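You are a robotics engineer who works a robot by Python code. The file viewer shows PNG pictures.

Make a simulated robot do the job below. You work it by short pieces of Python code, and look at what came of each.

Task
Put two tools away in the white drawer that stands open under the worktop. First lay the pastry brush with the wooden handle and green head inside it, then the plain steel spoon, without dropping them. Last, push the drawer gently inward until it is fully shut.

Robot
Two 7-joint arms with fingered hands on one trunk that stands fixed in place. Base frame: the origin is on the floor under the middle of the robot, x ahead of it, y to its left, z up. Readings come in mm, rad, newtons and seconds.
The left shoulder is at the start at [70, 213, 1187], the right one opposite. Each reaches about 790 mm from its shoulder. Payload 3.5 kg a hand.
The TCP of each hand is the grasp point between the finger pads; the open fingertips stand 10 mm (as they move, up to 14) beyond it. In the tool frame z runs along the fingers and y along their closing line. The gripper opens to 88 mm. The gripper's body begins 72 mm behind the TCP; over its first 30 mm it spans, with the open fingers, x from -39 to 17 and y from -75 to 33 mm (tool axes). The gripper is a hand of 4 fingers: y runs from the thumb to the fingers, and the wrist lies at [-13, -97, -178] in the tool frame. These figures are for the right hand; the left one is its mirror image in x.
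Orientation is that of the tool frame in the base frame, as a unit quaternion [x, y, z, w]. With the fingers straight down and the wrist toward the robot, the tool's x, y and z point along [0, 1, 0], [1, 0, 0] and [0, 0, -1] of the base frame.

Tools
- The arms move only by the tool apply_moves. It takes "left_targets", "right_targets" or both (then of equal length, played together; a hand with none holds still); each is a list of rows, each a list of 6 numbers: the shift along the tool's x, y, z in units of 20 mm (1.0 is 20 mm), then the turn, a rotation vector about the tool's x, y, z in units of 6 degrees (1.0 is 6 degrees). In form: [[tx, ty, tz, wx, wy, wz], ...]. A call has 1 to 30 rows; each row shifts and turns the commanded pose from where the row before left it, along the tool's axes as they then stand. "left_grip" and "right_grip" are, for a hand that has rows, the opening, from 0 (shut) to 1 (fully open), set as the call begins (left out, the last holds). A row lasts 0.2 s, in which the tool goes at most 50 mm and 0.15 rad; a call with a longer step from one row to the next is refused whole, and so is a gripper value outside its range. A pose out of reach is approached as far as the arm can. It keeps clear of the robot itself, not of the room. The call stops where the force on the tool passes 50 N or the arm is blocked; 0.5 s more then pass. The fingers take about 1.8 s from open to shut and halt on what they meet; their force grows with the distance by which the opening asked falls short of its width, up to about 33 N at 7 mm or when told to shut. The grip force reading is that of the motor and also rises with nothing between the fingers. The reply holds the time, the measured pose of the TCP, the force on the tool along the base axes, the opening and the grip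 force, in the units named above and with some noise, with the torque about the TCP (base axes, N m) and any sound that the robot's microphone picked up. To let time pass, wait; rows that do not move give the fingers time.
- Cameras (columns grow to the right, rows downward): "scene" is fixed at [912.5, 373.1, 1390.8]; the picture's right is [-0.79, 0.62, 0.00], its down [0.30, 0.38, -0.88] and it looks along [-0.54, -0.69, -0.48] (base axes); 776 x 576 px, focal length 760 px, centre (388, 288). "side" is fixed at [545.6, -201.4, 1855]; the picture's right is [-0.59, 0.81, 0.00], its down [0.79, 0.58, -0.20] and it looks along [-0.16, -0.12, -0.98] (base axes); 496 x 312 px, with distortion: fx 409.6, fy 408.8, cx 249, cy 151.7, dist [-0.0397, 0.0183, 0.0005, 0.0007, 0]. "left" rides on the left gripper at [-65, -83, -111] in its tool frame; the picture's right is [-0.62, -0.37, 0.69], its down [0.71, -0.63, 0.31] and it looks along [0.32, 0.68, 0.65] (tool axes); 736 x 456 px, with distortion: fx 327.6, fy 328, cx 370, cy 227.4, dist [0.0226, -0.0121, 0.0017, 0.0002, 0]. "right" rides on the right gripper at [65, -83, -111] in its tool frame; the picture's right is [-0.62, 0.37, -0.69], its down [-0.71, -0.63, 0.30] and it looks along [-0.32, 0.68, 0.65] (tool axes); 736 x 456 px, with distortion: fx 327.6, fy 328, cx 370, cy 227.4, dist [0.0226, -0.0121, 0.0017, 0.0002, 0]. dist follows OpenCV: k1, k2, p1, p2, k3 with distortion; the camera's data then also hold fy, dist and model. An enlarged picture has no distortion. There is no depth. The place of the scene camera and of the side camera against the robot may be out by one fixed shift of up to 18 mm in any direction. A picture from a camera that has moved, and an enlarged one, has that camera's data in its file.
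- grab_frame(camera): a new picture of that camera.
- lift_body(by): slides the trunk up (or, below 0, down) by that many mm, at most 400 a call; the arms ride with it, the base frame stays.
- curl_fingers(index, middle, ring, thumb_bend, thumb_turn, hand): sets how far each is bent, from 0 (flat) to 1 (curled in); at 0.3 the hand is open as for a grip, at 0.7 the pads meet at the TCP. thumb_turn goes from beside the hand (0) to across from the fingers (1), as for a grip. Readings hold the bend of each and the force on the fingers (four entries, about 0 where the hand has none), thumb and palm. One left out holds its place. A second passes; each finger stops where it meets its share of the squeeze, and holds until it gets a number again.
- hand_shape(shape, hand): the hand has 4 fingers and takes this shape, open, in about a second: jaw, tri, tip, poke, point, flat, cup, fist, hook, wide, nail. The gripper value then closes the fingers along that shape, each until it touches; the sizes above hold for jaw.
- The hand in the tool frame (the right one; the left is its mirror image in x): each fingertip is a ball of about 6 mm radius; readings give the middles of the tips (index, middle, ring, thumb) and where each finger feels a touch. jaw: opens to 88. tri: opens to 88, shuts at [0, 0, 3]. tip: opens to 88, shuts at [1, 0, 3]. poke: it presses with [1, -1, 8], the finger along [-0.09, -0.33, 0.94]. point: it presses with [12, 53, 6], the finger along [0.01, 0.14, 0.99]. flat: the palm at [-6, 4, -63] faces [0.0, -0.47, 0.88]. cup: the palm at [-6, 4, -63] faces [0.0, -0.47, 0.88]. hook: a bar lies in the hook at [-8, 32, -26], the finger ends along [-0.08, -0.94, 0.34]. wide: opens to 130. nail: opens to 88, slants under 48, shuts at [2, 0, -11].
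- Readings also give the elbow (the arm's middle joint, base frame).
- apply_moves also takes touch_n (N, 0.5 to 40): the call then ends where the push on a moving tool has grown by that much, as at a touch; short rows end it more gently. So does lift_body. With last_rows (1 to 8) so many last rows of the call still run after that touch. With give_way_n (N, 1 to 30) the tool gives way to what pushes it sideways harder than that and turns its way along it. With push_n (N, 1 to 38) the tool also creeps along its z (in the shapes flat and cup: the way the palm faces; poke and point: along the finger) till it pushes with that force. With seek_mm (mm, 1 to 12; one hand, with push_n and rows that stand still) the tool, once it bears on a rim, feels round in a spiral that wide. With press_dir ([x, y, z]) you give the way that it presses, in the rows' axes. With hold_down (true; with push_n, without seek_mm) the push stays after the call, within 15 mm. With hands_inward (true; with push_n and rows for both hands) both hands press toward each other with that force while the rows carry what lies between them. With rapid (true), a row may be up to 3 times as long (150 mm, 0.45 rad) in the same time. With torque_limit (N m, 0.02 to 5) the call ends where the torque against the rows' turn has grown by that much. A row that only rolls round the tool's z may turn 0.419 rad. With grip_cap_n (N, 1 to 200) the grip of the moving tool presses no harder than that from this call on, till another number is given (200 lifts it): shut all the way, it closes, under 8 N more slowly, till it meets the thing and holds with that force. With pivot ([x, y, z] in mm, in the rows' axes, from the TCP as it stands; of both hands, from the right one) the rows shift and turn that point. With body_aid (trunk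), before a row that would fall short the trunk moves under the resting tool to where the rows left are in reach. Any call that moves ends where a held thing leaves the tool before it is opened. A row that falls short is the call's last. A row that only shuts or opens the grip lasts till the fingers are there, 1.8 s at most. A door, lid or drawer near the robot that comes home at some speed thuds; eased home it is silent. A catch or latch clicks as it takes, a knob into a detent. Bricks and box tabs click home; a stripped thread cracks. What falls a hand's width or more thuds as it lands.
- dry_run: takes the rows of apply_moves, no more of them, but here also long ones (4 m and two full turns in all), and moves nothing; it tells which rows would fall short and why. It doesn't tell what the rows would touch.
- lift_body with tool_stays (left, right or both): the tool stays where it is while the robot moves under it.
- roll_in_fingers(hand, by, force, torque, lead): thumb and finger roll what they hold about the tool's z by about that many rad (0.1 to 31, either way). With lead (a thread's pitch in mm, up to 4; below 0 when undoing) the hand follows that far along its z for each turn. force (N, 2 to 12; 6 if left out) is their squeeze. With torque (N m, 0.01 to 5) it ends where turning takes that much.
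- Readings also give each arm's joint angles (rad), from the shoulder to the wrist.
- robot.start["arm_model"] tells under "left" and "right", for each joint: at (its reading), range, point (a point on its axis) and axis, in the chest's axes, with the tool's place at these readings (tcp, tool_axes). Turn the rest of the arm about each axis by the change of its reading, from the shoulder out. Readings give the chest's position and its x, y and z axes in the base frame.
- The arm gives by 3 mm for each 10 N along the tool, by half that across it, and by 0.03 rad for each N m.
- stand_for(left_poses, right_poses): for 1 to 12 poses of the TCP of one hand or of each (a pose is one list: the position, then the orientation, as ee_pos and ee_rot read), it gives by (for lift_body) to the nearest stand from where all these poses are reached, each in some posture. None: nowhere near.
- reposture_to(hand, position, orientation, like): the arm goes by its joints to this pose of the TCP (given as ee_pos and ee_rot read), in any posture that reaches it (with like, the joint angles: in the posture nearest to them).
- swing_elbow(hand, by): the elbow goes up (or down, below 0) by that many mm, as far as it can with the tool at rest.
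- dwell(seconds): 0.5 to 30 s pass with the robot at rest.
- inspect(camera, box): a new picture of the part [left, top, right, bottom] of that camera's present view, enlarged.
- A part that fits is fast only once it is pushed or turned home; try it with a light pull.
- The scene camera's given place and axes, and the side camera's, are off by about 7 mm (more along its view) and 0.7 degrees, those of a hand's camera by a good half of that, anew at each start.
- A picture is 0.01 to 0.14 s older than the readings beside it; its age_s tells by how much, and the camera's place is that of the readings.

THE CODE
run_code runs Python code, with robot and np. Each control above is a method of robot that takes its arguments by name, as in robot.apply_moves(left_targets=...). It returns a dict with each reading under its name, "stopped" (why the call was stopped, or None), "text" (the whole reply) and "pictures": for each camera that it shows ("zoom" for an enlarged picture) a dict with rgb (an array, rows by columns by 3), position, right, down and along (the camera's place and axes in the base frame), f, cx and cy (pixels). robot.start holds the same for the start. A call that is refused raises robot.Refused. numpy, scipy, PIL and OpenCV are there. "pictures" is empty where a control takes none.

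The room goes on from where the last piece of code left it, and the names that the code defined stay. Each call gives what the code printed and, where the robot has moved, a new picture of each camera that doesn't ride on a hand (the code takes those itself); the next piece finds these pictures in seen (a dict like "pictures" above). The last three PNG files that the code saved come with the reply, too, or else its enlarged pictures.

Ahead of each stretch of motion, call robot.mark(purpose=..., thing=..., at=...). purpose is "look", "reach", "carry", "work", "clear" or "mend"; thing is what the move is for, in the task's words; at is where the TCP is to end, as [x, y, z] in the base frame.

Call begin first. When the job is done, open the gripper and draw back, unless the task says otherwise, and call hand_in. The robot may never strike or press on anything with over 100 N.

Request:
begin()

```text
The code runs in /workdir/runs/start0.
clock: 0.0
left_ee_pos: [560.7, -39.3, 1147.6]
left_ee_rot: [0.706, 0.708, 0.0, -0.001]
left_ft_force: [-0.5, 0.4, 0.4]
left_ft_torque: [0.01, -0.01, -0.02]
left_grip_width: 87.7
left_gripper_force: 0.0
left_shape: jaw
left_bend: [0.3, 0.3, 0.3, 0.3, 0.97]
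left_finger forces: [0.0, 0.1, 0.1, 0.0, 0.0, 0.0]
left_fingertips: [[-4.3, 48.5, 2.2], [8.3, 49.7, 2.8], [23.4, 49.9, 0.2], [0.7, -49.9, 0.3]]
left_joint angles: [2.416, -0.117, 0.997, 1.312, 1.031, -0.337, -0.105]
left_elbow: [274.0, 154.6, 1392.7]
right_ee_pos: [348.6, -440.6, 1123.3]
right_ee_rot: [0.707, 0.707, -0.001, 0.0]
right_ft_force: [0.6, 0.8, 0.4]
right_ft_torque: [-0.02, -0.03, 0.03]
right_grip_width: 87.4
right_gripper_force: 0.1
right_shape: jaw
right_bend: [0.3, 0.3, 0.3, 0.3, 0.97]
right_finger forces: [0.0, 0.0, 0.1, 0.0, 0.0, 0.0]
right_fingertips: [[5.5, 49.2, 1.9], [-8.6, 50.3, 2.4], [-22.5, 49.8, 0.3], [-0.1, -50.3, 1.5]]
right_joint angles: [2.773, 0.017, -1.319, 2.157, -1.045, -0.323, -0.621]
right_elbow: [186.1, -244.1, 1459.7]
trunk travel left (down, up): [-750.0, 90.0]
chest position: [3.0, -2.3, 1186.7]
chest axes: [[1.0, 0.0002, -0.0026], [-0.0002, 1.0, 0.0014], [0.0026, -0.0014, 1.0]]
at 0 s; pictures: scene, side
```

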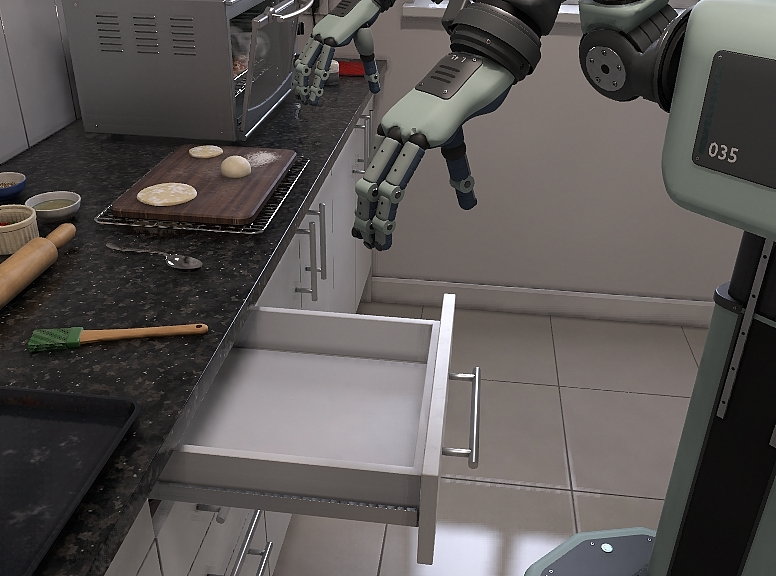

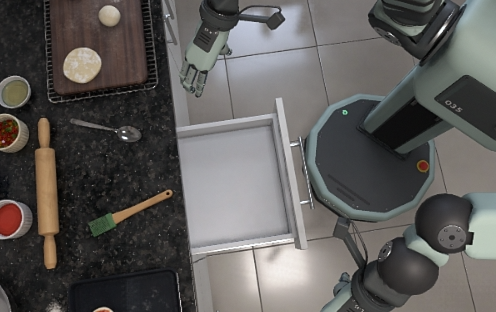

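```python
import numpy as np, cv2, json
from PIL import Image
print(robot.start.keys())
for k,v in robot.start['pictures'].items():
    print(k,{a:(b if a!='rgb' else b.shape) for a,b in v.items()})
print(robot.start['arm_model'])
def save(p,name,scale=1):
    im=Image.fromarray(p['rgb'])
    if scale!=1: im=im.resize((int(im.width*scale),int(im.height*scale)),Image.LANCZOS)
    im.save(name)
L0=robot.grab_frame(camera='left'); R0=robot.grab_frame(camera='right')
print(L0['pictures'].keys())
for P in (L0,R0):
    for k,v in P['pictures'].items():
        print(k,{a:(b if a!='rgb' else b.shape) for a,b in v.items()})
save(L0['pictures']['left'],'L0.png',1.5); save(R0['pictures']['right'],'R0.png',1.5)
save(robot.start['pictures']['side'],'side0.png',3)
```

```text
dict_keys(['stopped', 'text', 'clock', 'left_ee_pos', 'left_ee_rot', 'left_ft_force', 'left_ft_torque', 'left_grip_width', 'left_gripper_force', 'left_shape', 'left_bend', 'left_finger forces', 'left_fingertips', 'left_joint angles', 'left_elbow', 'right_ee_pos', 'right_ee_rot', 'right_ft_force', 'right_ft_torque', 'right_grip_width', 'right_gripper_force', 'right_shape', 'right_bend', 'right_finger forces', 'right_fingertips', 'right_joint angles', 'right_elbow', 'trunk travel left (down, up)', 'chest position', 'chest axes', 'pictures', 'arm_model'])
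scene {'position': array([ 912.5,  373.1, 1390.8]), 'right': array([-0.7875,  0.6163,  0.    ]), 'down': array([ 0.2958,  0.378 , -0.8773]), 'along': array([-0.5407, -0.6908, -0.48  ]), 'f': 759.6, 'cx': 388.0, 'cy': 288.0, 'age_s': 0.066, 'rgb': (576, 776, 3)}
right {'position': array([ 265.5, -376.6, 1233.5]), 'right': array([ 0.3699, -0.6211,  0.6909]), 'down': array([-0.63  , -0.7142, -0.3048]), 'along': array([ 0.6829, -0.3225, -0.6555]), 'f': 327.6, 'cx': 370.0, 'cy': 227.4, 'fy': 328.0, 'dist': array([ 0.0226, -0.0121,  0.0017,  0.0002,  0.    ]), 'model': 'radial', 'age_s': 0.038, 'rgb': (456, 736, 3)}
left {'position': array([ 478.9, -106.1, 1258.6]), 'right': array([-0.3685, -0.6191, -0.6935]), 'down': array([-0.6303,  0.7148, -0.303 ]), 'along': array([ 0.6832,  0.3255, -0.6536]), 'f': 327.6, 'cx': 370.0, 'cy': 227.4, 'fy': 328.0, 'dist': array([ 0.0226, -0.0121,  0.0017,  0.0002,  0.    ]), 'model': 'radial', 'age_s': 0.024, 'rgb': (456, 736, 3)}
side {'position': array([ 545.6, -201.4, 1855. ]), 'right': array([-0.5917,  0.8062,  0.    ]), 'down': array([ 0.7901,  0.5799, -0.1988]), 'along': array([-0.1602, -0.1176, -0.98  ]), 'f': 409.6, 'cx': 249.0, 'cy': 151.7, 'fy': 408.8, 'dist': array([-0.0397,  0.0183,  0.0005,  0.0007,  0.    ]), 'model': 'radial', 'age_s': 0.064, 'rgb': (312, 496, 3)}
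{'left': {'at': [2.41623, -0.11729, 0.99606, 1.31301, 1.03201, -0.33598, -0.10507], 'range': [[-1.15192, 2.96706], [-0.40143, 2.56563], [-2.56563, 2.56563], [0.03491, 2.51327], [-1.46608, 1.46608], [-2.00713, 2.00713], [-3.00197, 3.00197]], 'point': [[66.9, 147.1, 0.1], [66.9, 214.6, 0.0], [125.0, 204.3, 66.0], [270.6, 156.3, 207.4], [397.0, -26.1, 180.9], [457.2, -23.7, 140.9], [490.5, -23.7, 97.1]], 'axis': [[0.0, -1.0, 0.0014], [-0.75, 0.001, 0.6614], [-0.6569, 0.1159, -0.745], [0.6715, 0.5392, -0.5082], [0.5478, 0.1005, 0.8305], [0.0837, -0.9944, 0.0651], [-0.6052, 0.0012, 0.7961]], 'slides': [False, False, False, False, False, False, False], 'tcp': [554.9, -36.5, -36.5], 'tool_axes': [[-0.0002, 1.0, -0.0017], [1.0, 0.0002, 0.0043], [0.0043, -0.0017, -1.0]]}, 'right': {'at': [2.77263, 0.01798, -1.32017, 2.15775, -1.04615, -0.32219, -0.62116], 'range': [[-1.15192, 2.96706], [-0.40143, 2.56563], [-2.56563, 2.56563], [0.03491, 2.51327], [-1.46608, 1.46608], [-2.00713, 2.00713], [-3.00197, 3.00197]], 'point': [[66.9, -143.7, 0.5], [66.9, -211.2, 0.6], [98.6, -212.7, 83.3], [179.1, -244.1, 273.1], [188.9, -436.7, 160.2], [245.3, -450.1, 116.9], [278.5, -450.2, 73.1]], 'axis': [[0.0, -1.0, 0.0014], [0.9336, -0.0005, -0.3582], [0.3582, -0.0166, 0.9335], [0.906, 0.2475, -0.3432], [-0.423, 0.5504, -0.7198], [-0.4631, -0.8141, -0.3503], [0.6048, -0.0013, -0.7964]], 'slides': [False, False, False, False, False, False, False], 'tcp': [342.8, -437.8, -60.6], 'tool_axes': [[-0.0005, 1.0, -0.0021], [1.0, 0.0005, 0.0037], [0.0037, -0.0021, -1.0]]}}
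dict_keys(['left'])
left {'position': array([ 478.9, -106.1, 1258.6]), 'right': array([-0.3685, -0.6191, -0.6935]), 'down': array([-0.6303,  0.7148, -0.303 ]), 'along': array([ 0.6832,  0.3255, -0.6536]), 'f': 327.6, 'cx': 370.0, 'cy': 227.4, 'fy': 328.0, 'dist': array([ 0.0226, -0.0121,  0.0017,  0.0002,  0.    ]), 'model': 'radial', 'age_s': 0.024, 'rgb': (456, 736, 3)}
right {'position': array([ 265.5, -376.6, 1233.5]), 'right': array([ 0.3699, -0.6211,  0.6909]), 'down': array([-0.63  , -0.7142, -0.3048]), 'along': array([ 0.6829, -0.3225, -0.6555]), 'f': 327.6, 'cx': 370.0, 'cy': 227.4, 'fy': 328.0, 'dist': array([ 0.0226, -0.0121,  0.0017,  0.0002,  0.    ]), 'model': 'radial', 'age_s': 0.038, 'rgb': (456, 736, 3)}
at 0 s; pictures: L0.png, R0.png, side0.png
```

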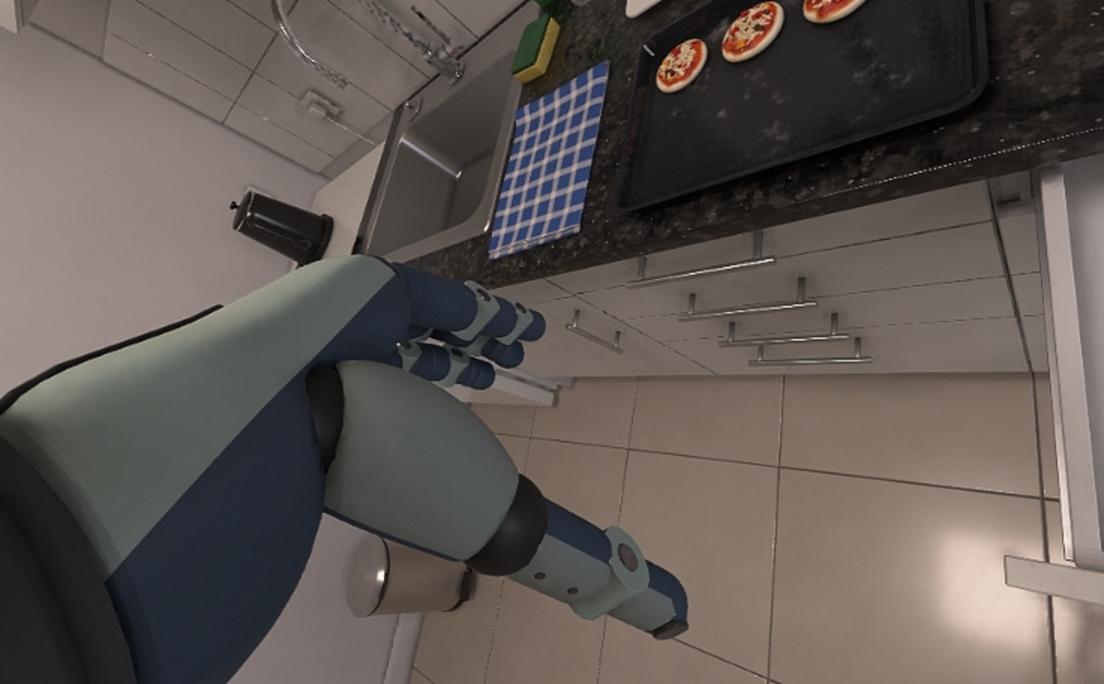

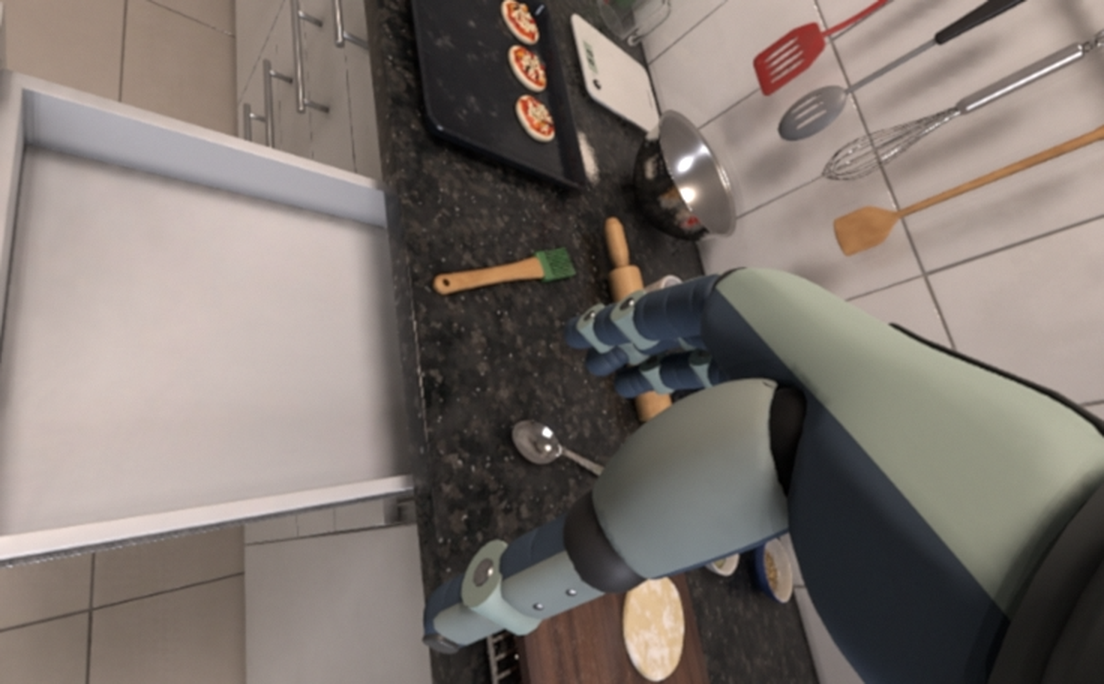

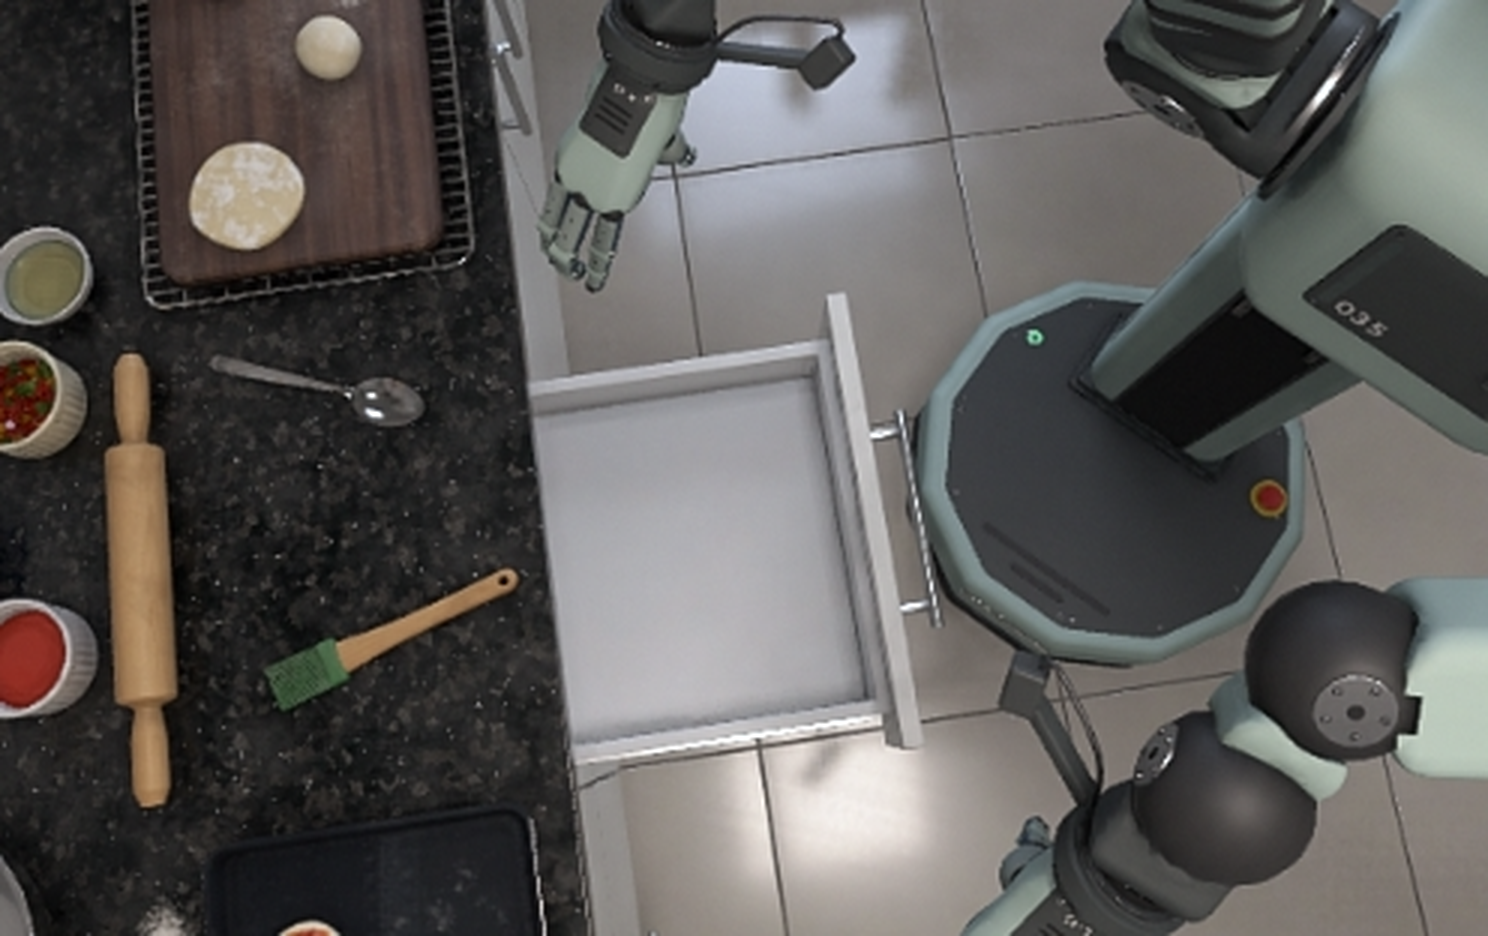

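```python
from scipy.spatial.transform import Rotation as Rot
def ray(p,u,v):
    if 'dist' in p and p['dist'] is not None and np.any(p['dist']):
        K=np.array([[p['f'],0,p['cx']],[0,p.get('fy',p['f']),p['cy']],[0,0,1]])
        x,y=cv2.undistortPoints(np.array([[[u,v]]],float),K,np.array(p['dist']))[0,0]
    else:
        x=(u-p['cx'])/p['f']; y=(v-p['cy'])/p.get('fy',p['f'])
    d=np.array(p['along'])+x*np.array(p['right'])+y*np.array(p['down'])
    return np.array(p['position'],float),d/np.linalg.norm(d)
def proj(p,X):
    d=np.array(X,float)-p['position']
    x=d@p['right']/(d@p['along']); y=d@p['down']/(d@p['along'])
    if 'dist' in p and p['dist'] is not None:
        k1,k2,p1,p2,k3=p['dist']; r2=x*x+y*y; s=1+k1*r2+k2*r2*r2+k3*r2**3
        x,y=x*s+2*p1*x*y+p2*(r2+2*x*x), y*s+p1*(r2+2*y*y)+2*p2*x*y
    return np.array([p['cx']+p['f']*x,p['cy']+p.get('fy',p['f'])*y])
def tri(*obs):
    A=np.zeros((3,3));b=np.zeros(3);rs=[]
    for p,u,v in obs:
        o,d=ray(p,u,v);M=np.eye(3)-np.outer(d,d);A+=M;b+=M@o;rs.append((o,M))
    X=np.linalg.solve(A,b)
    return X,[round(float(np.linalg.norm(M@(X-o))),1) for o,M in rs]
def onz(p,u,v,z):
    o,d=ray(p,u,v);return o+d*(z-o[2])/d[2]
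def zoom(cam,box,name=None):
    r=robot.inspect(camera=cam,box=box); p=r['pictures']['zoom']
    if name: save(p,name)
    return p
Zb=zoom('scene',[10,270,230,400],'a.png')
Zs=zoom('scene',[90,215,220,295],'b.png')
Zd=zoom('scene',[130,270,510,576],'c.png')
for p in (Zb,Zs,Zd): print({a:(b if a!='rgb' else b.shape) for a,b in p.items()})
```

```text
{'position': array([ 912.5,  373.1, 1390.8]), 'right': array([-0.7875,  0.6163,  0.    ]), 'down': array([ 0.2958,  0.378 , -0.8773]), 'along': array([-0.5407, -0.6908, -0.48  ]), 'f': 2679.2, 'cx': 1333.3, 'cy': 122.2, 'age_s': 0.066, 'rgb': (576, 776, 3)}
{'position': array([ 912.5,  373.1, 1390.8]), 'right': array([-0.7875,  0.6163,  0.    ]), 'down': array([ 0.2958,  0.378 , -0.8773]), 'along': array([-0.5407, -0.6908, -0.48  ]), 'f': 4533.9, 'cx': 1778.8, 'cy': 485.0, 'age_s': 0.066, 'rgb': (576, 776, 3)}
{'position': array([ 912.5,  373.1, 1390.8]), 'right': array([-0.7875,  0.6163,  0.    ]), 'down': array([ 0.2958,  0.378 , -0.8773]), 'along': array([-0.5407, -0.6908, -0.48  ]), 'f': 1429.7, 'cx': 516.0, 'cy': 33.9, 'age_s': 0.066, 'rgb': (576, 776, 3)}
at 0 s; pictures: a.png, b.png, c.png
```

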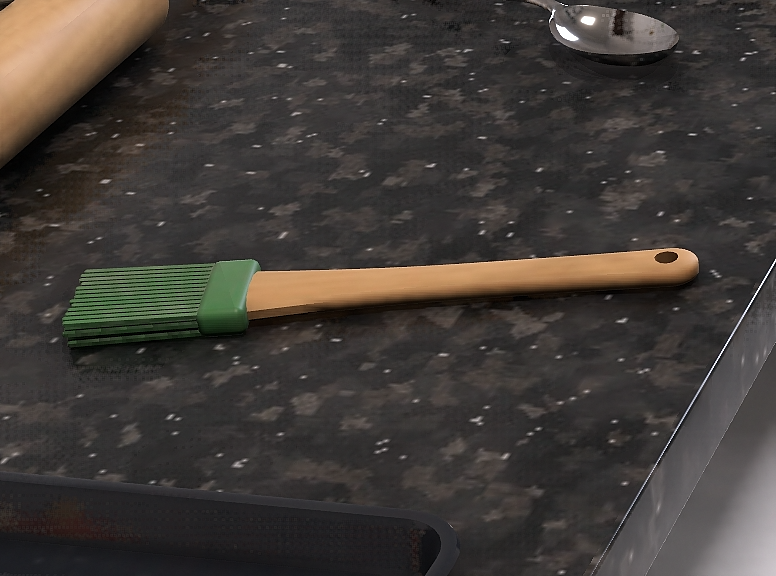

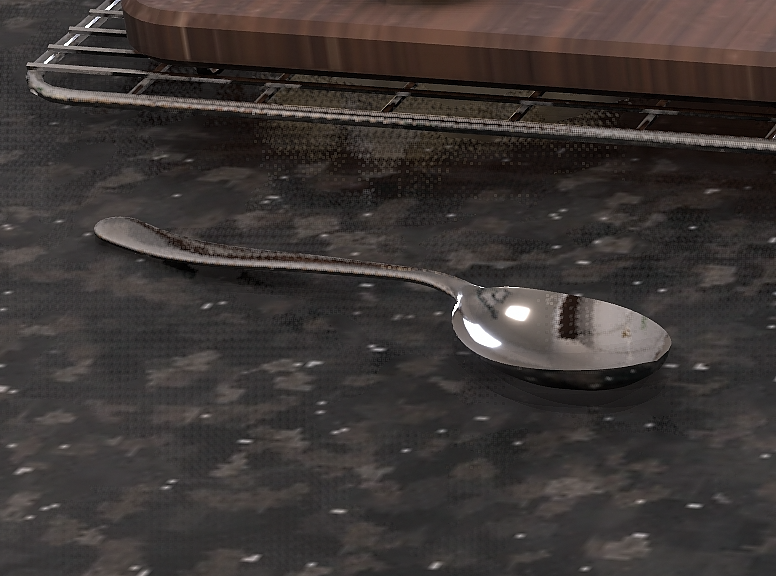

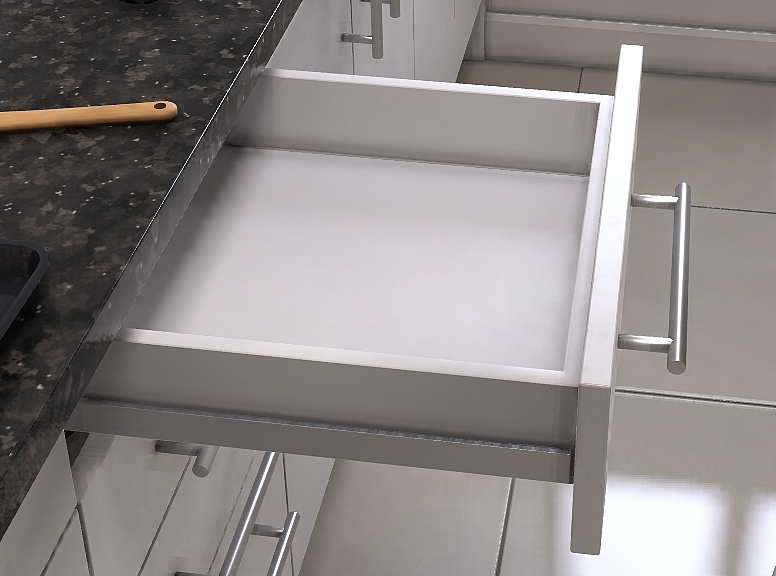

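```python
Sb=zoom('side',[80,175,190,245],'a.png')
Ss=zoom('side',[60,100,160,160],'b.png')
Sd=zoom('side',[160,85,330,265],'c.png')
for p in (Sb,Ss,Sd): print({a:(b if a!='rgb' else b.shape) for a,b in p.items()})
```

```text
{'position': array([ 545.6, -201.4, 1855. ]), 'right': array([-0.5917,  0.8062,  0.    ]), 'down': array([ 0.7901,  0.5799, -0.1988]), 'along': array([-0.1602, -0.1176, -0.98  ]), 'f': 1800.9, 'cx': 752.6, 'cy': -102.7, 'age_s': 0.064, 'rgb': (312, 496, 3)}
{'position': array([ 545.6, -201.4, 1855. ]), 'right': array([-0.5917,  0.8062,  0.    ]), 'down': array([ 0.7901,  0.5799, -0.1988]), 'along': array([-0.1602, -0.1176, -0.98  ]), 'f': 1998.5, 'cx': 931.1, 'cy': 262.8, 'age_s': 0.064, 'rgb': (312, 496, 3)}
{'position': array([ 545.6, -201.4, 1855. ]), 'right': array([-0.5917,  0.8062,  0.    ]), 'down': array([ 0.7901,  0.5799, -0.1988]), 'along': array([-0.1602, -0.1176, -0.98  ]), 'f': 704.6, 'cx': 254.9, 'cy': 115.3, 'age_s': 0.064, 'rgb': (312, 496, 3)}
at 0 s; pictures: a.png, b.png, c.png
```

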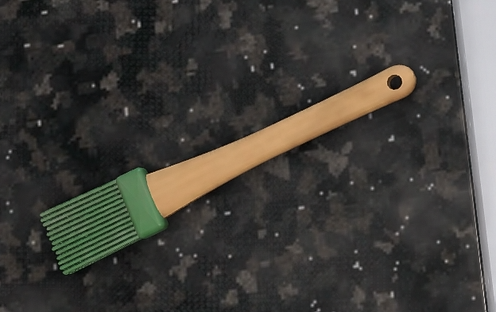

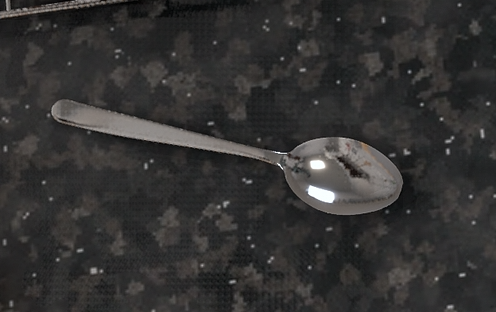

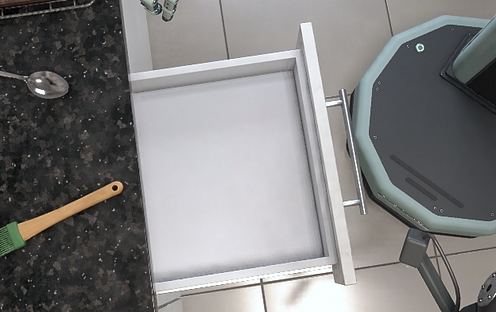

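```python
Rb=zoom('right',[275,140,400,220],'a.png')
Rs=zoom('right',[320,260,430,335],'b.png')
Rd=zoom('right',[0,30,320,400],'c.png')
for p in (Rb,Rs,Rd): print({a:(b if a!='rgb' else b.shape) for a,b in p.items()})
```

```text
{'position': array([ 265.5, -376.6, 1233.5]), 'right': array([ 0.3699, -0.6211,  0.6909]), 'down': array([-0.63  , -0.7142, -0.3048]), 'along': array([ 0.6829, -0.3225, -0.6555]), 'f': 1863.8, 'cx': 552.3, 'cy': 496.2, 'age_s': 0.038, 'rgb': (454, 736, 3)}
{'position': array([ 265.5, -376.6, 1233.5]), 'right': array([ 0.3699, -0.6211,  0.6909]), 'down': array([-0.63  , -0.7142, -0.3048]), 'along': array([ 0.6829, -0.3225, -0.6555]), 'f': 1995.2, 'cx': 337.6, 'cy': -197.7, 'age_s': 0.038, 'rgb': (454, 736, 3)}
{'position': array([ 265.5, -376.6, 1233.5]), 'right': array([ 0.3699, -0.6211,  0.6909]), 'down': array([-0.63  , -0.7142, -0.3048]), 'along': array([ 0.6829, -0.3225, -0.6555]), 'f': 403.8, 'cx': 458.8, 'cy': 243.5, 'age_s': 0.038, 'rgb': (454, 736, 3)}
at 0 s; pictures: a.png, b.png, c.png
```

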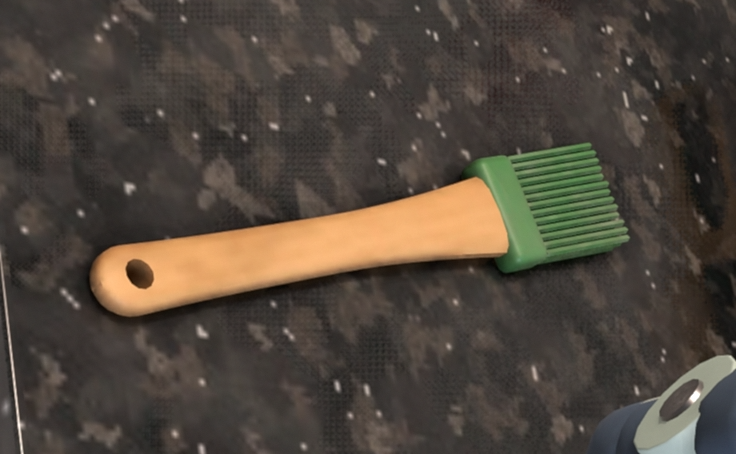

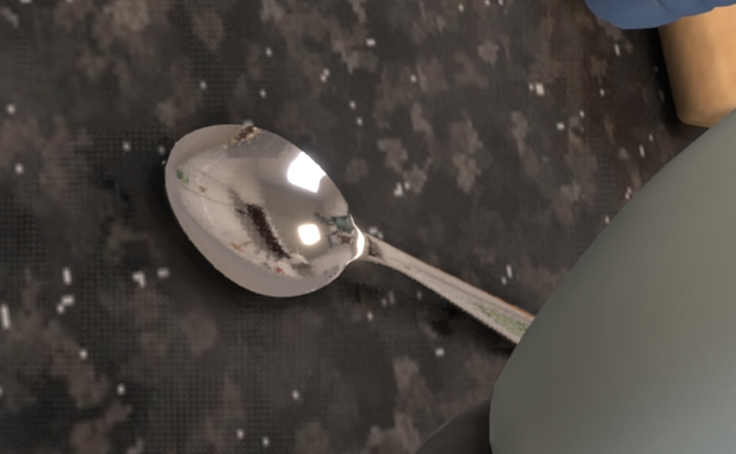

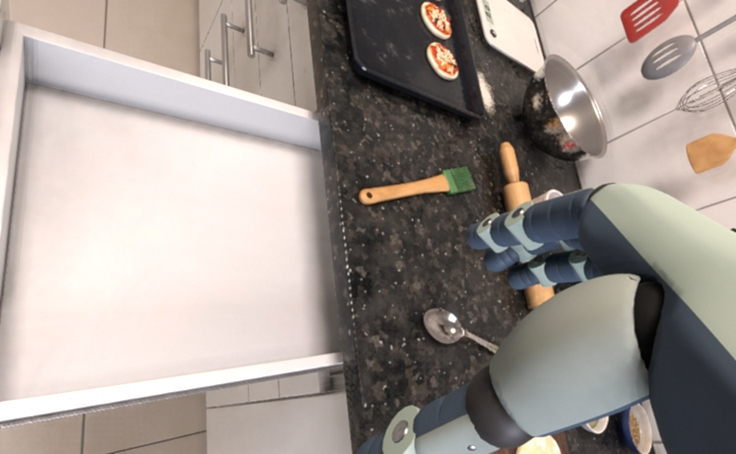

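```python
np.set_printoptions(precision=1,suppress=True)
pts={
'hole':[(Zb,666.5,257),(Sb,395,82),(Rb,139,273)],
'brtipA':[(Zb,63,322),(Sb,64,274),(Rb,590,144)],
'brtipB':[(Zb,81,270),(Sb,40,214),(Rb,628,237)],
'neckmid':[(Zb,251,289),(Sb,157,194),(Rb,497,213)],
'spoontip':[(Zs,671,346),(Ss,402,185),(Rs,171,151)],
'spoonneck':[(Zs,460,293),(Ss,284,160),(Rs,358,243)],
'spoonend':[(Zs,94,229),(Ss,51,108)],
'dr_in_front_left':[(Zd,563,371),(Sd,330,256),(Rd,24,37)],
'dr_in_front_right':[(Zd,600,102),(Sd,294,57)],
'panel_right_out':[(Zd,642,45),(Sd,311,23)],
'panel_left_out':[(Zd,611,386),(Sd,356,283)],
'panel_right_in':[(Zd,621,44),(Sd,300,24)],
'panel_left_in':[(Zd,580,383),(Sd,345,285)],
'bar_r':[(Zd,683,187),(Sd,342,90)],
'bar_l':[(Zd,677,368),(Sd,364,213)],
'floor_front_right':[(Zd,589,176),(Sd,291,69)],
}
for k,o in pts.items():
    print(k,*tri(*o), '|', *( [tri(o[0],o[1])[0],tri(o[0],o[2])[0],tri(o[1],o[2])[0]] if len(o)==3 else []))
```

```text
hole [ 585.6 -422.1  876.6] [10.4, 7.5, 5.7] | [ 589.3 -416.1  886.5] [ 586.7 -427.4  875.5] [ 583.8 -420.   869. ]
brtipA [ 770.6 -500.   879. ] [13.9, 8.1, 8.0] | [ 772.3 -491.9  892.4] [ 773.6 -506.2  877.8] [ 768.8 -498.2  869.7]
brtipB [ 755.  -530.4  879.2] [14.8, 8.1, 8.2] | [ 757.  -522.8  892.1] [ 758.7 -536.5  877.9] [ 752.  -528.3  870.6]
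neckmid [ 710.5 -488.2  876.8] [13.2, 8.9, 6.5] | [ 712.8 -481.   888.2] [ 714.  -494.5  875.4] [ 706.7 -485.6  870.7]
spoontip [ 514.4 -556.8  889.7] [9.3, 5.0, 4.9] | [ 517.5 -553.2  896.4] [ 516.2 -560.8  888.3] [ 511.2 -554.9  885.9]
spoonneck [ 539.7 -616.3  886.2] [12.7, 7.2, 6.8] | [ 544.2 -609.2  896.7] [ 542.  -623.4  884. ] [ 535.6 -614.2  880.4]
spoonend [ 593.6 -726.9  884. ] [9.4, 9.4] |
dr_in_front_left [ 480.5 -122.6  797.6] [6.7, 8.9, 4.2] | [ 483.6 -118.7  806. ] [ 480.7 -128.3  796.5] [ 480.3 -117.1  786.9]
dr_in_front_right [ 268.8 -335.4  808.5] [4.6, 4.6] |
panel_right_out [ 219.1 -342.2  839.6] [5.3, 5.3] |
panel_left_out [492.8 -69.2 834.9] [4.8, 4.8] |
panel_right_in [ 230.  -354.8  838.7] [5.3, 5.3] |
panel_left_in [504.9 -80.6 835.8] [5.5, 5.5] |
bar_r [ 258.9 -248.1  771.9] [5.7, 5.7] |
bar_l [ 396.4 -110.2  766.2] [5.7, 5.7] |
floor_front_right [ 272.1 -337.7  739.3] [7.5, 7.5] |
at 0 s; pictures: none, as the robot has not moved
```

```python
S0=robot.start
def pose(r,h): return np.array(r[h+'_ee_pos'],float),Rot.from_quat(r[h+'_ee_rot']).as_matrix()
def tips(r,h):
    p,R=pose(r,h); return [p+R@np.array(t) for t in r[h+'_fingertips']]
def overlay(p,Xs,name,scale=1,r=6):
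    im=p['rgb'].copy()
    if scale!=1: im=cv2.resize(im,None,fx=scale,fy=scale,interpolation=cv2.INTER_CUBIC)
    for X in Xs:
        u=proj(p,X)*scale; rad=r*p['f']*scale/((np.array(X)-p['position'])@p['along'])
        cv2.circle(im,(int(round(u[0])),int(round(u[1]))),max(2,int(abs(rad))),(255,0,0),1)
        cv2.circle(im,(int(round(u[0])),int(round(u[1]))),1,(255,255,0),-1)
    Image.fromarray(im).save(name)
T0=tips(S0,'left')+tips(S0,'right')
print(np.array(T0))
ZL=zoom('scene',[335,140,495,260]); ZR=zoom('scene',[280,20,400,110]); SR=zoom('side',[160,35,250,100])
overlay(ZL,T0,'a.png');overlay(ZR,T0,'b.png');overlay(SR,T0,'c.png',1.5)
for p in (ZL,ZR,SR): print(np.array([proj(p,X) for X in T0]))
```

```text
[[ 609.2  -43.5 1145.3]
 [ 610.4  -30.9 1144.7]
 [ 610.5  -15.8 1147.4]
 [ 510.8  -38.7 1147.4]
 [ 397.8 -435.1 1121.3]
 [ 398.9 -449.2 1120.8]
 [ 398.4 -463.1 1123. ]
 [ 298.3 -440.7 1121.9]]
[[ 143.9  506.7]
 [ 186.6  540. ]
 [ 246.1  559.3]
 [ 626.9  351.2]
 [ -91.7 -125. ]
 [-124.1 -134.1]
 [-150.9 -153.4]
 [ 194.8 -192.3]]
[[ 542.6 1443.6]
 [ 599.5 1488. ]
 [ 678.8 1513.7]
 [1186.6 1236.3]
 [ 228.4  601.3]
 [ 185.2  589.2]
 [ 149.4  563.5]
 [ 610.4  511.7]]
[[ 718.7 1380.9]
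 [ 746.7 1406.5]
 [ 784.1 1436.7]
 [ 890.7 1149.6]
 [ 203.2  289.1]
 [ 173.6  271.6]
 [ 146.1  249.2]
 [ 342.6   92.2]]
at 0 s; pictures: a.png, b.png, c.png
```

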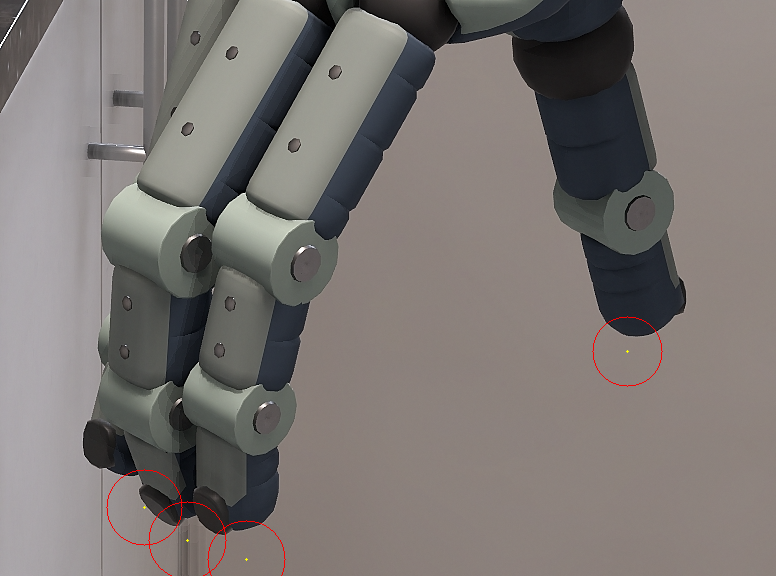

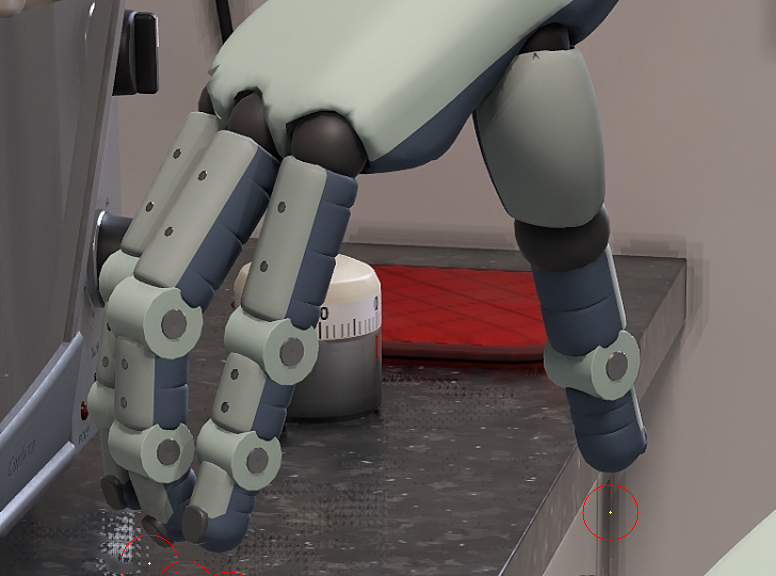

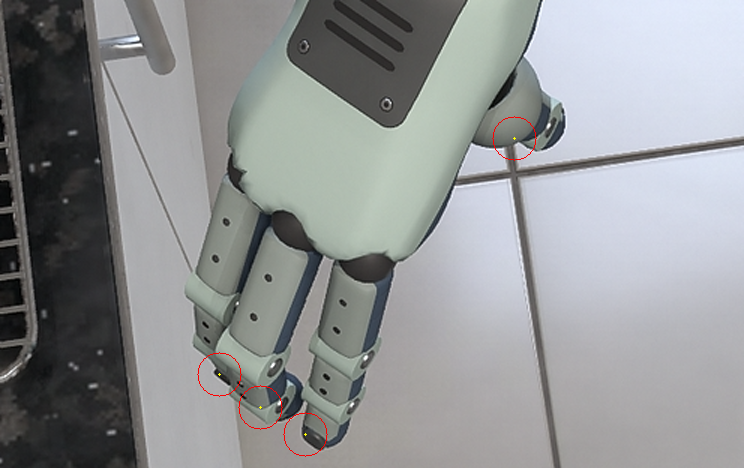

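```python
RF=zoom('right',[350,180,490,280]); RT=zoom('right',[255,350,385,450]); LF=zoom('left',[260,170,390,280])
overlay(RF,T0[4:],'a.png');overlay(RT,T0[4:],'b.png');overlay(LF,T0[:4],'c.png')
for p in (RF,RT): print(np.array([proj(p,X) for X in T0[4:]]))
print(np.array([proj(LF,X) for X in T0[:4]]))
```

```text
[[ 204.5  155.3]
 [ 272.6  232.5]
 [ 348.1  307.2]
 [-182.1  974.6]]
[[ 661.9 -623. ]
 [ 730.9 -544.6]
 [ 807.6 -468.9]
 [ 269.5  208.5]]
[[492.7 214.9]
 [438.2 276.2]
 [360.9 345.4]
 [829.4 956.3]]
at 0 s; pictures: a.png, b.png, c.png
```

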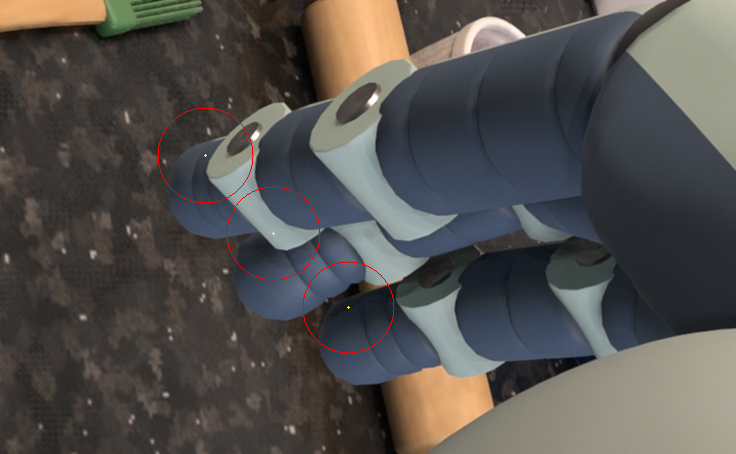

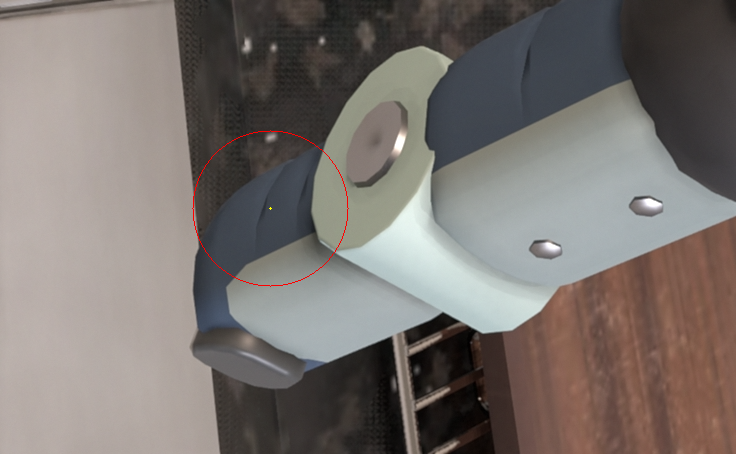

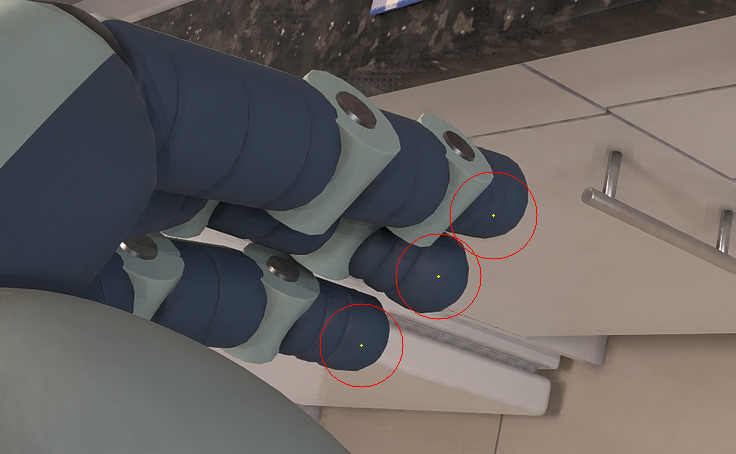

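```python
from scipy.optimize import least_squares
# tag pictures by camera
def tag(p,cam,r=None):
    p['cam']=cam
    if cam in('left','right'): p['Rt']=pose(r or S0,cam)[1]
    return p
for p in (Zb,Zs,Zd,ZL,ZR,S0['pictures']['scene']): tag(p,'scene')
for p in (Sb,Ss,Sd,SR,S0['pictures']['side']): tag(p,'side')
for p in (Rb,Rs,Rd,RF,RT,R0['pictures']['right']): tag(p,'right')
for p in (LF,L0['pictures']['left']): tag(p,'left')
CAMS=['scene','side','right','left']
cal={c:np.zeros(6) for c in CAMS}
def corr(p,c=None):
    c=(cal if c is None else c)[p['cam']]
    q=dict(p); B=np.array([p['right'],p['down'],p['along']]).T
    U,_,Vt=np.linalg.svd(B);B=U@Vt
    q['position']=p['position']+B@c[:3]
    B2=B@Rot.from_rotvec(c[3:]*np.pi/180).as_matrix()
    q['right'],q['down'],q['along']=B2.T
    return q
known=[(RF,216,191,T0[4],1.),(RF,280,274,T0[5],1.),(RF,366,339,T0[6],1.),(RT,272,275,T0[7],1.3),
(LF,485,195,T0[0],1.),(LF,427,271,T0[1],1.),(LF,349,330,T0[2],1.),
(ZL,637,301,T0[3],1.),(ZL,240,492,T0[2],1.),(ZL,180,482,T0[1],1.5),(ZL,128,440,T0[0],2.),
(ZR,609,444,T0[7],1.),(ZR,223,523,T0[4],1.),(ZR,180,510,T0[5],1.5),
(SR,326/1.5,428/1.5,T0[4],1.5),(SR,283/1.5,398/1.5,T0[5],1.5),(SR,545/1.5,128/1.5,T0[7],1.5)]
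sig={k:1.0 for k in pts}; sig['neckmid']=2; sig['dr_in_front_left']=2;sig['floor_front_right']=2
def perp(p,u,v,X):
    o,d=ray(p,u,v); e=X-o; e=e-d*(e@d); return np.array([e@p['right'],e@p['down'],e@p['along']])
def Bm(p): return np.array([p['right'],p['down'],p['along']]).T
def solve(extra=None):
    def res(x):
        c={k:x[6*i:6*i+6] for i,k in enumerate(CAMS)}; sh=x[24:27]
        r=[sh/9]
        for k in ('scene','side'):
            B=Bm(S0['pictures'][k]); r+=[(c[k][:3]-B.T@sh)/np.array([4,4,7]),c[k][3:]/0.45]
        for k in ('left','right'): r+=[c[k][:3]/2.8,c[k][3:]/0.28]
        cache={}
        def C(p):
            if id(p) not in cache: cache[id(p)]=corr(p,c)
            return cache[id(p)]
        for p,u,v,X,s in known: r.append(perp(C(p),u,v,X)/s)
        for k,o in pts.items():
            oo=[(C(p),u,v) for p,u,v in o]; X,_=tri(*oo)
            for p,u,v in oo: r.append(perp(p,u,v,X)/sig.get(k,1))
        if extra: r+=extra(C,x[27:])
        return np.concatenate(r)
    x0=np.concatenate([cal[k] for k in CAMS]+[np.zeros(3)]+([extra.x0] if extra else []))
    s=least_squares(res,x0,loss='soft_l1',f_scale=2)
    for i,k in enumerate(CAMS): cal[k]=s.x[6*i:6*i+6].copy()
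    return s
s=solve()
np.set_printoptions(precision=2)
print(cal,s.x[24:],s.cost)
np.set_printoptions(precision=1)
P={}
for k,o in pts.items():
    P[k],e=tri(*[(corr(p),u,v) for p,u,v in o]); print(k,P[k],e)
print([round(np.linalg.norm(perp(corr(p),u,v,X)),1) for p,u,v,X,s_ in known])
```

```text
{'scene': array([-1.54,  7.22, 19.42, -0.1 ,  0.3 , -0.99]), 'side': array([-4.99, -2.94,  7.25, -0.27, -0.11, -0.31]), 'right': array([-1.36, -3.89, -0.07,  0.17,  0.07,  0.05]), 'left': array([ 1.18,  1.66,  0.51, -0.05,  0.04, -0.01])} [-2.   -6.31 -9.72] 18.351970805554423
hole [ 587.8 -419.1  870.4] [0.2, 0.2, 0.2]
brtipA [ 771.2 -495.9  873. ] [0.4, 0.7, 0.5]
brtipB [ 756.  -526.5  872.7] [0.7, 0.2, 0.5]
neckmid [ 711.8 -484.5  870.7] [0.7, 1.2, 0.9]
spoontip [ 517.4 -555.7  880.6] [1.5, 2.0, 1.5]
spoonneck [ 542.7 -615.5  876.6] [0.8, 0.7, 0.3]
spoonend [ 592.7 -734.7  861.8] [0.4, 0.4]
dr_in_front_left [ 482.  -120.9  797.2] [0.8, 1.5, 1.0]
dr_in_front_right [ 268.  -338.3  797.7] [1.1, 1.1]
panel_right_out [ 218.5 -345.8  828.6] [0.0, 0.0]
panel_left_out [491.7 -70.8 828.4] [0.3, 0.3]
panel_right_in [ 229.3 -358.4  827.4] [0.1, 0.1]
panel_left_in [503.7 -82.1 829. ] [0.3, 0.3]
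bar_r [ 258.4 -250.5  763.5] [0.0, 0.0]
bar_l [ 395.6 -112.   760.1] [0.1, 0.1]
floor_front_right [ 271.2 -340.   729.2] [1.0, 1.0]
[np.float64(0.3), np.float64(0.8), np.float64(1.2), np.float64(1.2), np.float64(0.9), np.float64(1.1), np.float64(0.5), np.float64(0.8), np.float64(0.8), np.float64(0.7), np.float64(1.2), np.float64(0.7), np.float64(0.4), np.float64(0.6), np.float64(0.9), np.float64(0.1), np.float64(1.3)]
at 0 s; pictures: none, as the robot has not moved
```

```python
def projN(p,X):
    d=X-p['position']; z=d@p['along']; x=d@p['right']/z; y=d@p['down']/z
    if 'dist' in p and p['dist'] is not None:
        k1,k2,p1,p2,k3=p['dist']; r2=x*x+y*y; s=1+k1*r2+k2*r2*r2+k3*r2**3
        x,y=x*s+2*p1*x*y+p2*(r2+2*x*x), y*s+p1*(r2+2*y*y)+2*p2*x*y
    return p['cx']+p['f']*x,p['cy']+p.get('fy',p['f'])*y
ang=np.radians(45.2); U=np.array([np.cos(ang),np.sin(ang),0]); W=np.array([np.sin(ang),-np.cos(ang),0]); Z=np.array([0,0,1.])
def uw(X): return np.array([X@U,X@W,X[2]])
def B(u,w,z): return u*U+w*W+z*Z
def rect(p,z,u0,u1,w0,w1,res=0.5):
    us=np.arange(u1,u0,-res); ws=np.arange(w1,w0,-res)
    X=us[None,:,None]*U+ws[:,None,None]*W+z*Z
    a,b=projN(corr(p),X)
    return cv2.remap(p['rgb'],(a-0.5).astype(np.float32),(b-0.5).astype(np.float32),cv2.INTER_CUBIC)
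for k in P: print(k,uw(P[k]))
Zc=tag(zoom('scene',[20,220,250,400]),'scene'); Sc=tag(zoom('side',[60,120,190,240]),'side'); Rc=tag(zoom('right',[265,130,410,330]),'right')
def ncc(a,b):
    g=lambda i:(lambda f:cv2.GaussianBlur(f,(0,0),2)-cv2.GaussianBlur(f,(0,0),12))(cv2.cvtColor(i,cv2.COLOR_RGB2GRAY).astype(np.float32))
    a=g(a);b=g(b); m=20
    r=cv2.matchTemplate(a,b[m:-m,m:-m],cv2.TM_CCOEFF_NORMED); _,mx,_,l=cv2.minMaxLoc(r)
    return round(mx,2),(l[0]-m)*0.5,(l[1]-m)*0.5
for z in (856,859,862,865):
    for box in ((10,100,700,790),(20,110,780,870)):
        a,b,c=[rect(p,z,*box) for p in (Zc,Sc,Rc)]
        print(z,box,ncc(a,b),ncc(a,c),ncc(b,c))
Image.fromarray(np.hstack([rect(p,862,-130,230,660,960,0.7) for p in (Zc,Sc,Rc)])).save('a.png')
```

```text
hole [116.8 712.4 870.4]
brtipA [191.5 896.7 873. ]
brtipB [159.1 907.4 872.7]
neckmid [157.8 846.4 870.7]
spoontip [-29.7 758.7 880.6]
spoonneck [-54.3 818.8 876.6]
spoonend [-103.7  938.2  861.8]
dr_in_front_left [253.8 427.2 797.2]
dr_in_front_right [-51.2 428.6 797.7]
panel_right_out [-91.4 398.7 828.6]
panel_left_out [296.2 398.8 828.4]
panel_right_in [-92.7 415.2 827.4]
panel_left_in [296.7 415.3 829. ]
bar_r [  4.3 359.9 763.5]
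bar_l [199.3 359.6 760.1]
floor_front_right [-50.2 432.  729.2]
856 (10, 100, 700, 790) (0.98, 8.5, -2.5) (0.94, 10.0, 0.5) (0.98, 2.0, 3.0)
856 (20, 110, 780, 870) (0.97, 9.0, -3.0) (0.88, 10.0, 1.0) (0.96, 2.0, 4.0)
859 (10, 100, 700, 790) (0.98, 4.5, -1.0) (0.97, 4.5, 0.0) (0.98, 0.5, 1.5)
859 (20, 110, 780, 870) (0.97, 4.5, -1.5) (0.98, 5.0, 0.5) (0.96, 0.5, 2.0)
862 (10, 100, 700, 790) (0.99, 0.0, 0.5) (0.98, -1.0, 0.0) (0.98, -1.0, -0.5)
862 (20, 110, 780, 870) (0.97, 0.5, 0.5) (0.98, -1.0, 0.0) (0.96, -1.0, -0.5)
865 (10, 100, 700, 790) (0.98, -4.5, 1.5) (0.98, -7.0, -0.5) (0.98, -3.0, -2.0)
865 (20, 110, 780, 870) (0.97, -4.0, 2.0) (0.98, -7.0, -0.5) (0.96, -3.0, -2.5)
at 0 s; pictures: a.png
```

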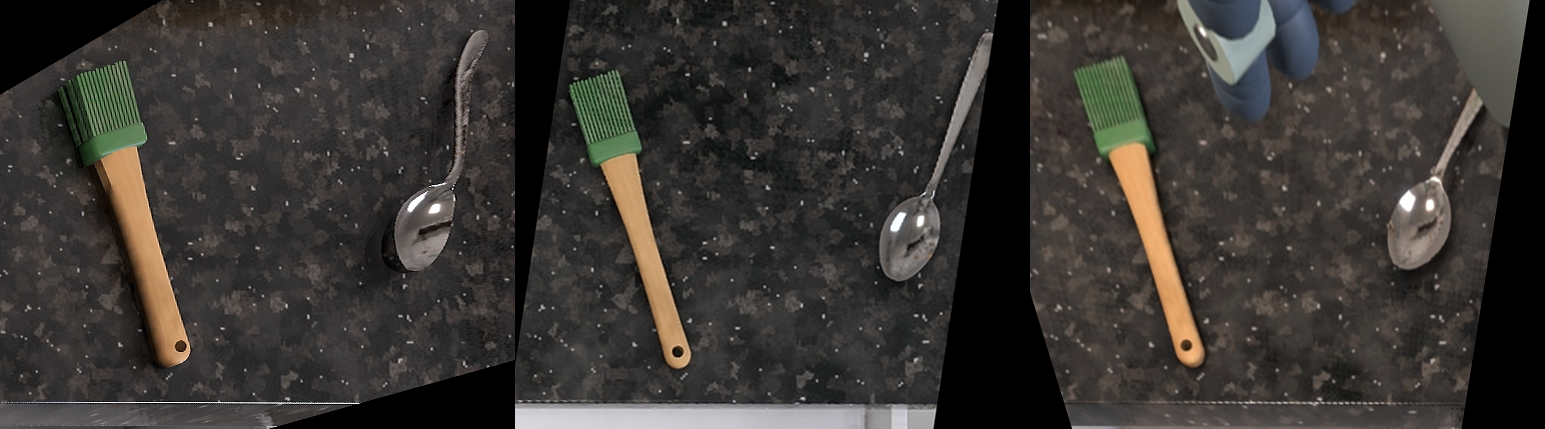

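```python
ZT=861.7
def rect2(p,O,a,b,ar,br,res=0.2,grid=10):
    s=np.arange(ar[0],ar[1],res); t=np.arange(br[1],br[0],-res)
    X=O+s[None,:,None]*a+t[:,None,None]*b
    u,v=projN(corr(p),X)
    im=cv2.remap(p['rgb'],(u-0.5).astype(np.float32),(v-0.5).astype(np.float32),cv2.INTER_CUBIC)
    im=(255*(im/255.)**0.75).astype(np.uint8)
    o=im.copy()
    for g in np.arange(np.ceil(ar[0]/grid)*grid,ar[1],grid):
        x=int((g-ar[0])/res); cv2.line(o,(x,0),(x,o.shape[0]),(0,255,255),1)
    for g in np.arange(np.ceil(br[0]/grid)*grid,br[1],grid):
        y=int((br[1]-g)/res); cv2.line(o,(0,y),(o.shape[1],y),(0,255,255) if g else (255,0,0),1)
    im=cv2.addWeighted(im,0.75,o,0.25,0)
    for g in np.arange(np.ceil(ar[0]/20)*20,ar[1],20): cv2.putText(im,str(int(g)),(int((g-ar[0])/res)+2,12),0,0.4,(255,255,0),1)
    return im
bO=P['hole'].copy(); bt=(P['brtipA']+P['brtipB'])/2; ba=bt-bO; ba[2]=0; ba/=np.linalg.norm(ba); bb=np.cross(Z,ba)
print(np.degrees(np.arctan2(ba[1],ba[0])))
o=bO.copy();o[2]=868
o2=bO.copy();o2[2]=ZT
Image.fromarray(np.vstack([rect2(Sb,o,ba,bb,(-20,210),(-25,25)),rect2(Rb,o,ba,bb,(-20,210),(-25,25)),rect2(Zb,o2,ba,Z,(-20,210),(-20,35))])).save('a.png')
sO=P['spoonneck'].copy(); sa=P['spoonend']-P['spoontip']; sa[2]=0; sa/=np.linalg.norm(sa); sb=np.cross(Z,sa)
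print(np.degrees(np.arctan2(sa[1],sa[0])))
o=sO.copy();o[2]=873
o2=sO.copy();o2[2]=ZT
Image.fromarray(np.vstack([rect2(Ss,o,sa,sb,(-75,145),(-25,25)),rect2(Rs,o,sa,sb,(-75,145),(-25,25)),rect2(Zs,o2,sa,Z,(-75,145),(-20,35))])).save('b.png')
```

```text
-27.656568622382654
-67.1925343489196
at 0 s; pictures: a.png, b.png
```

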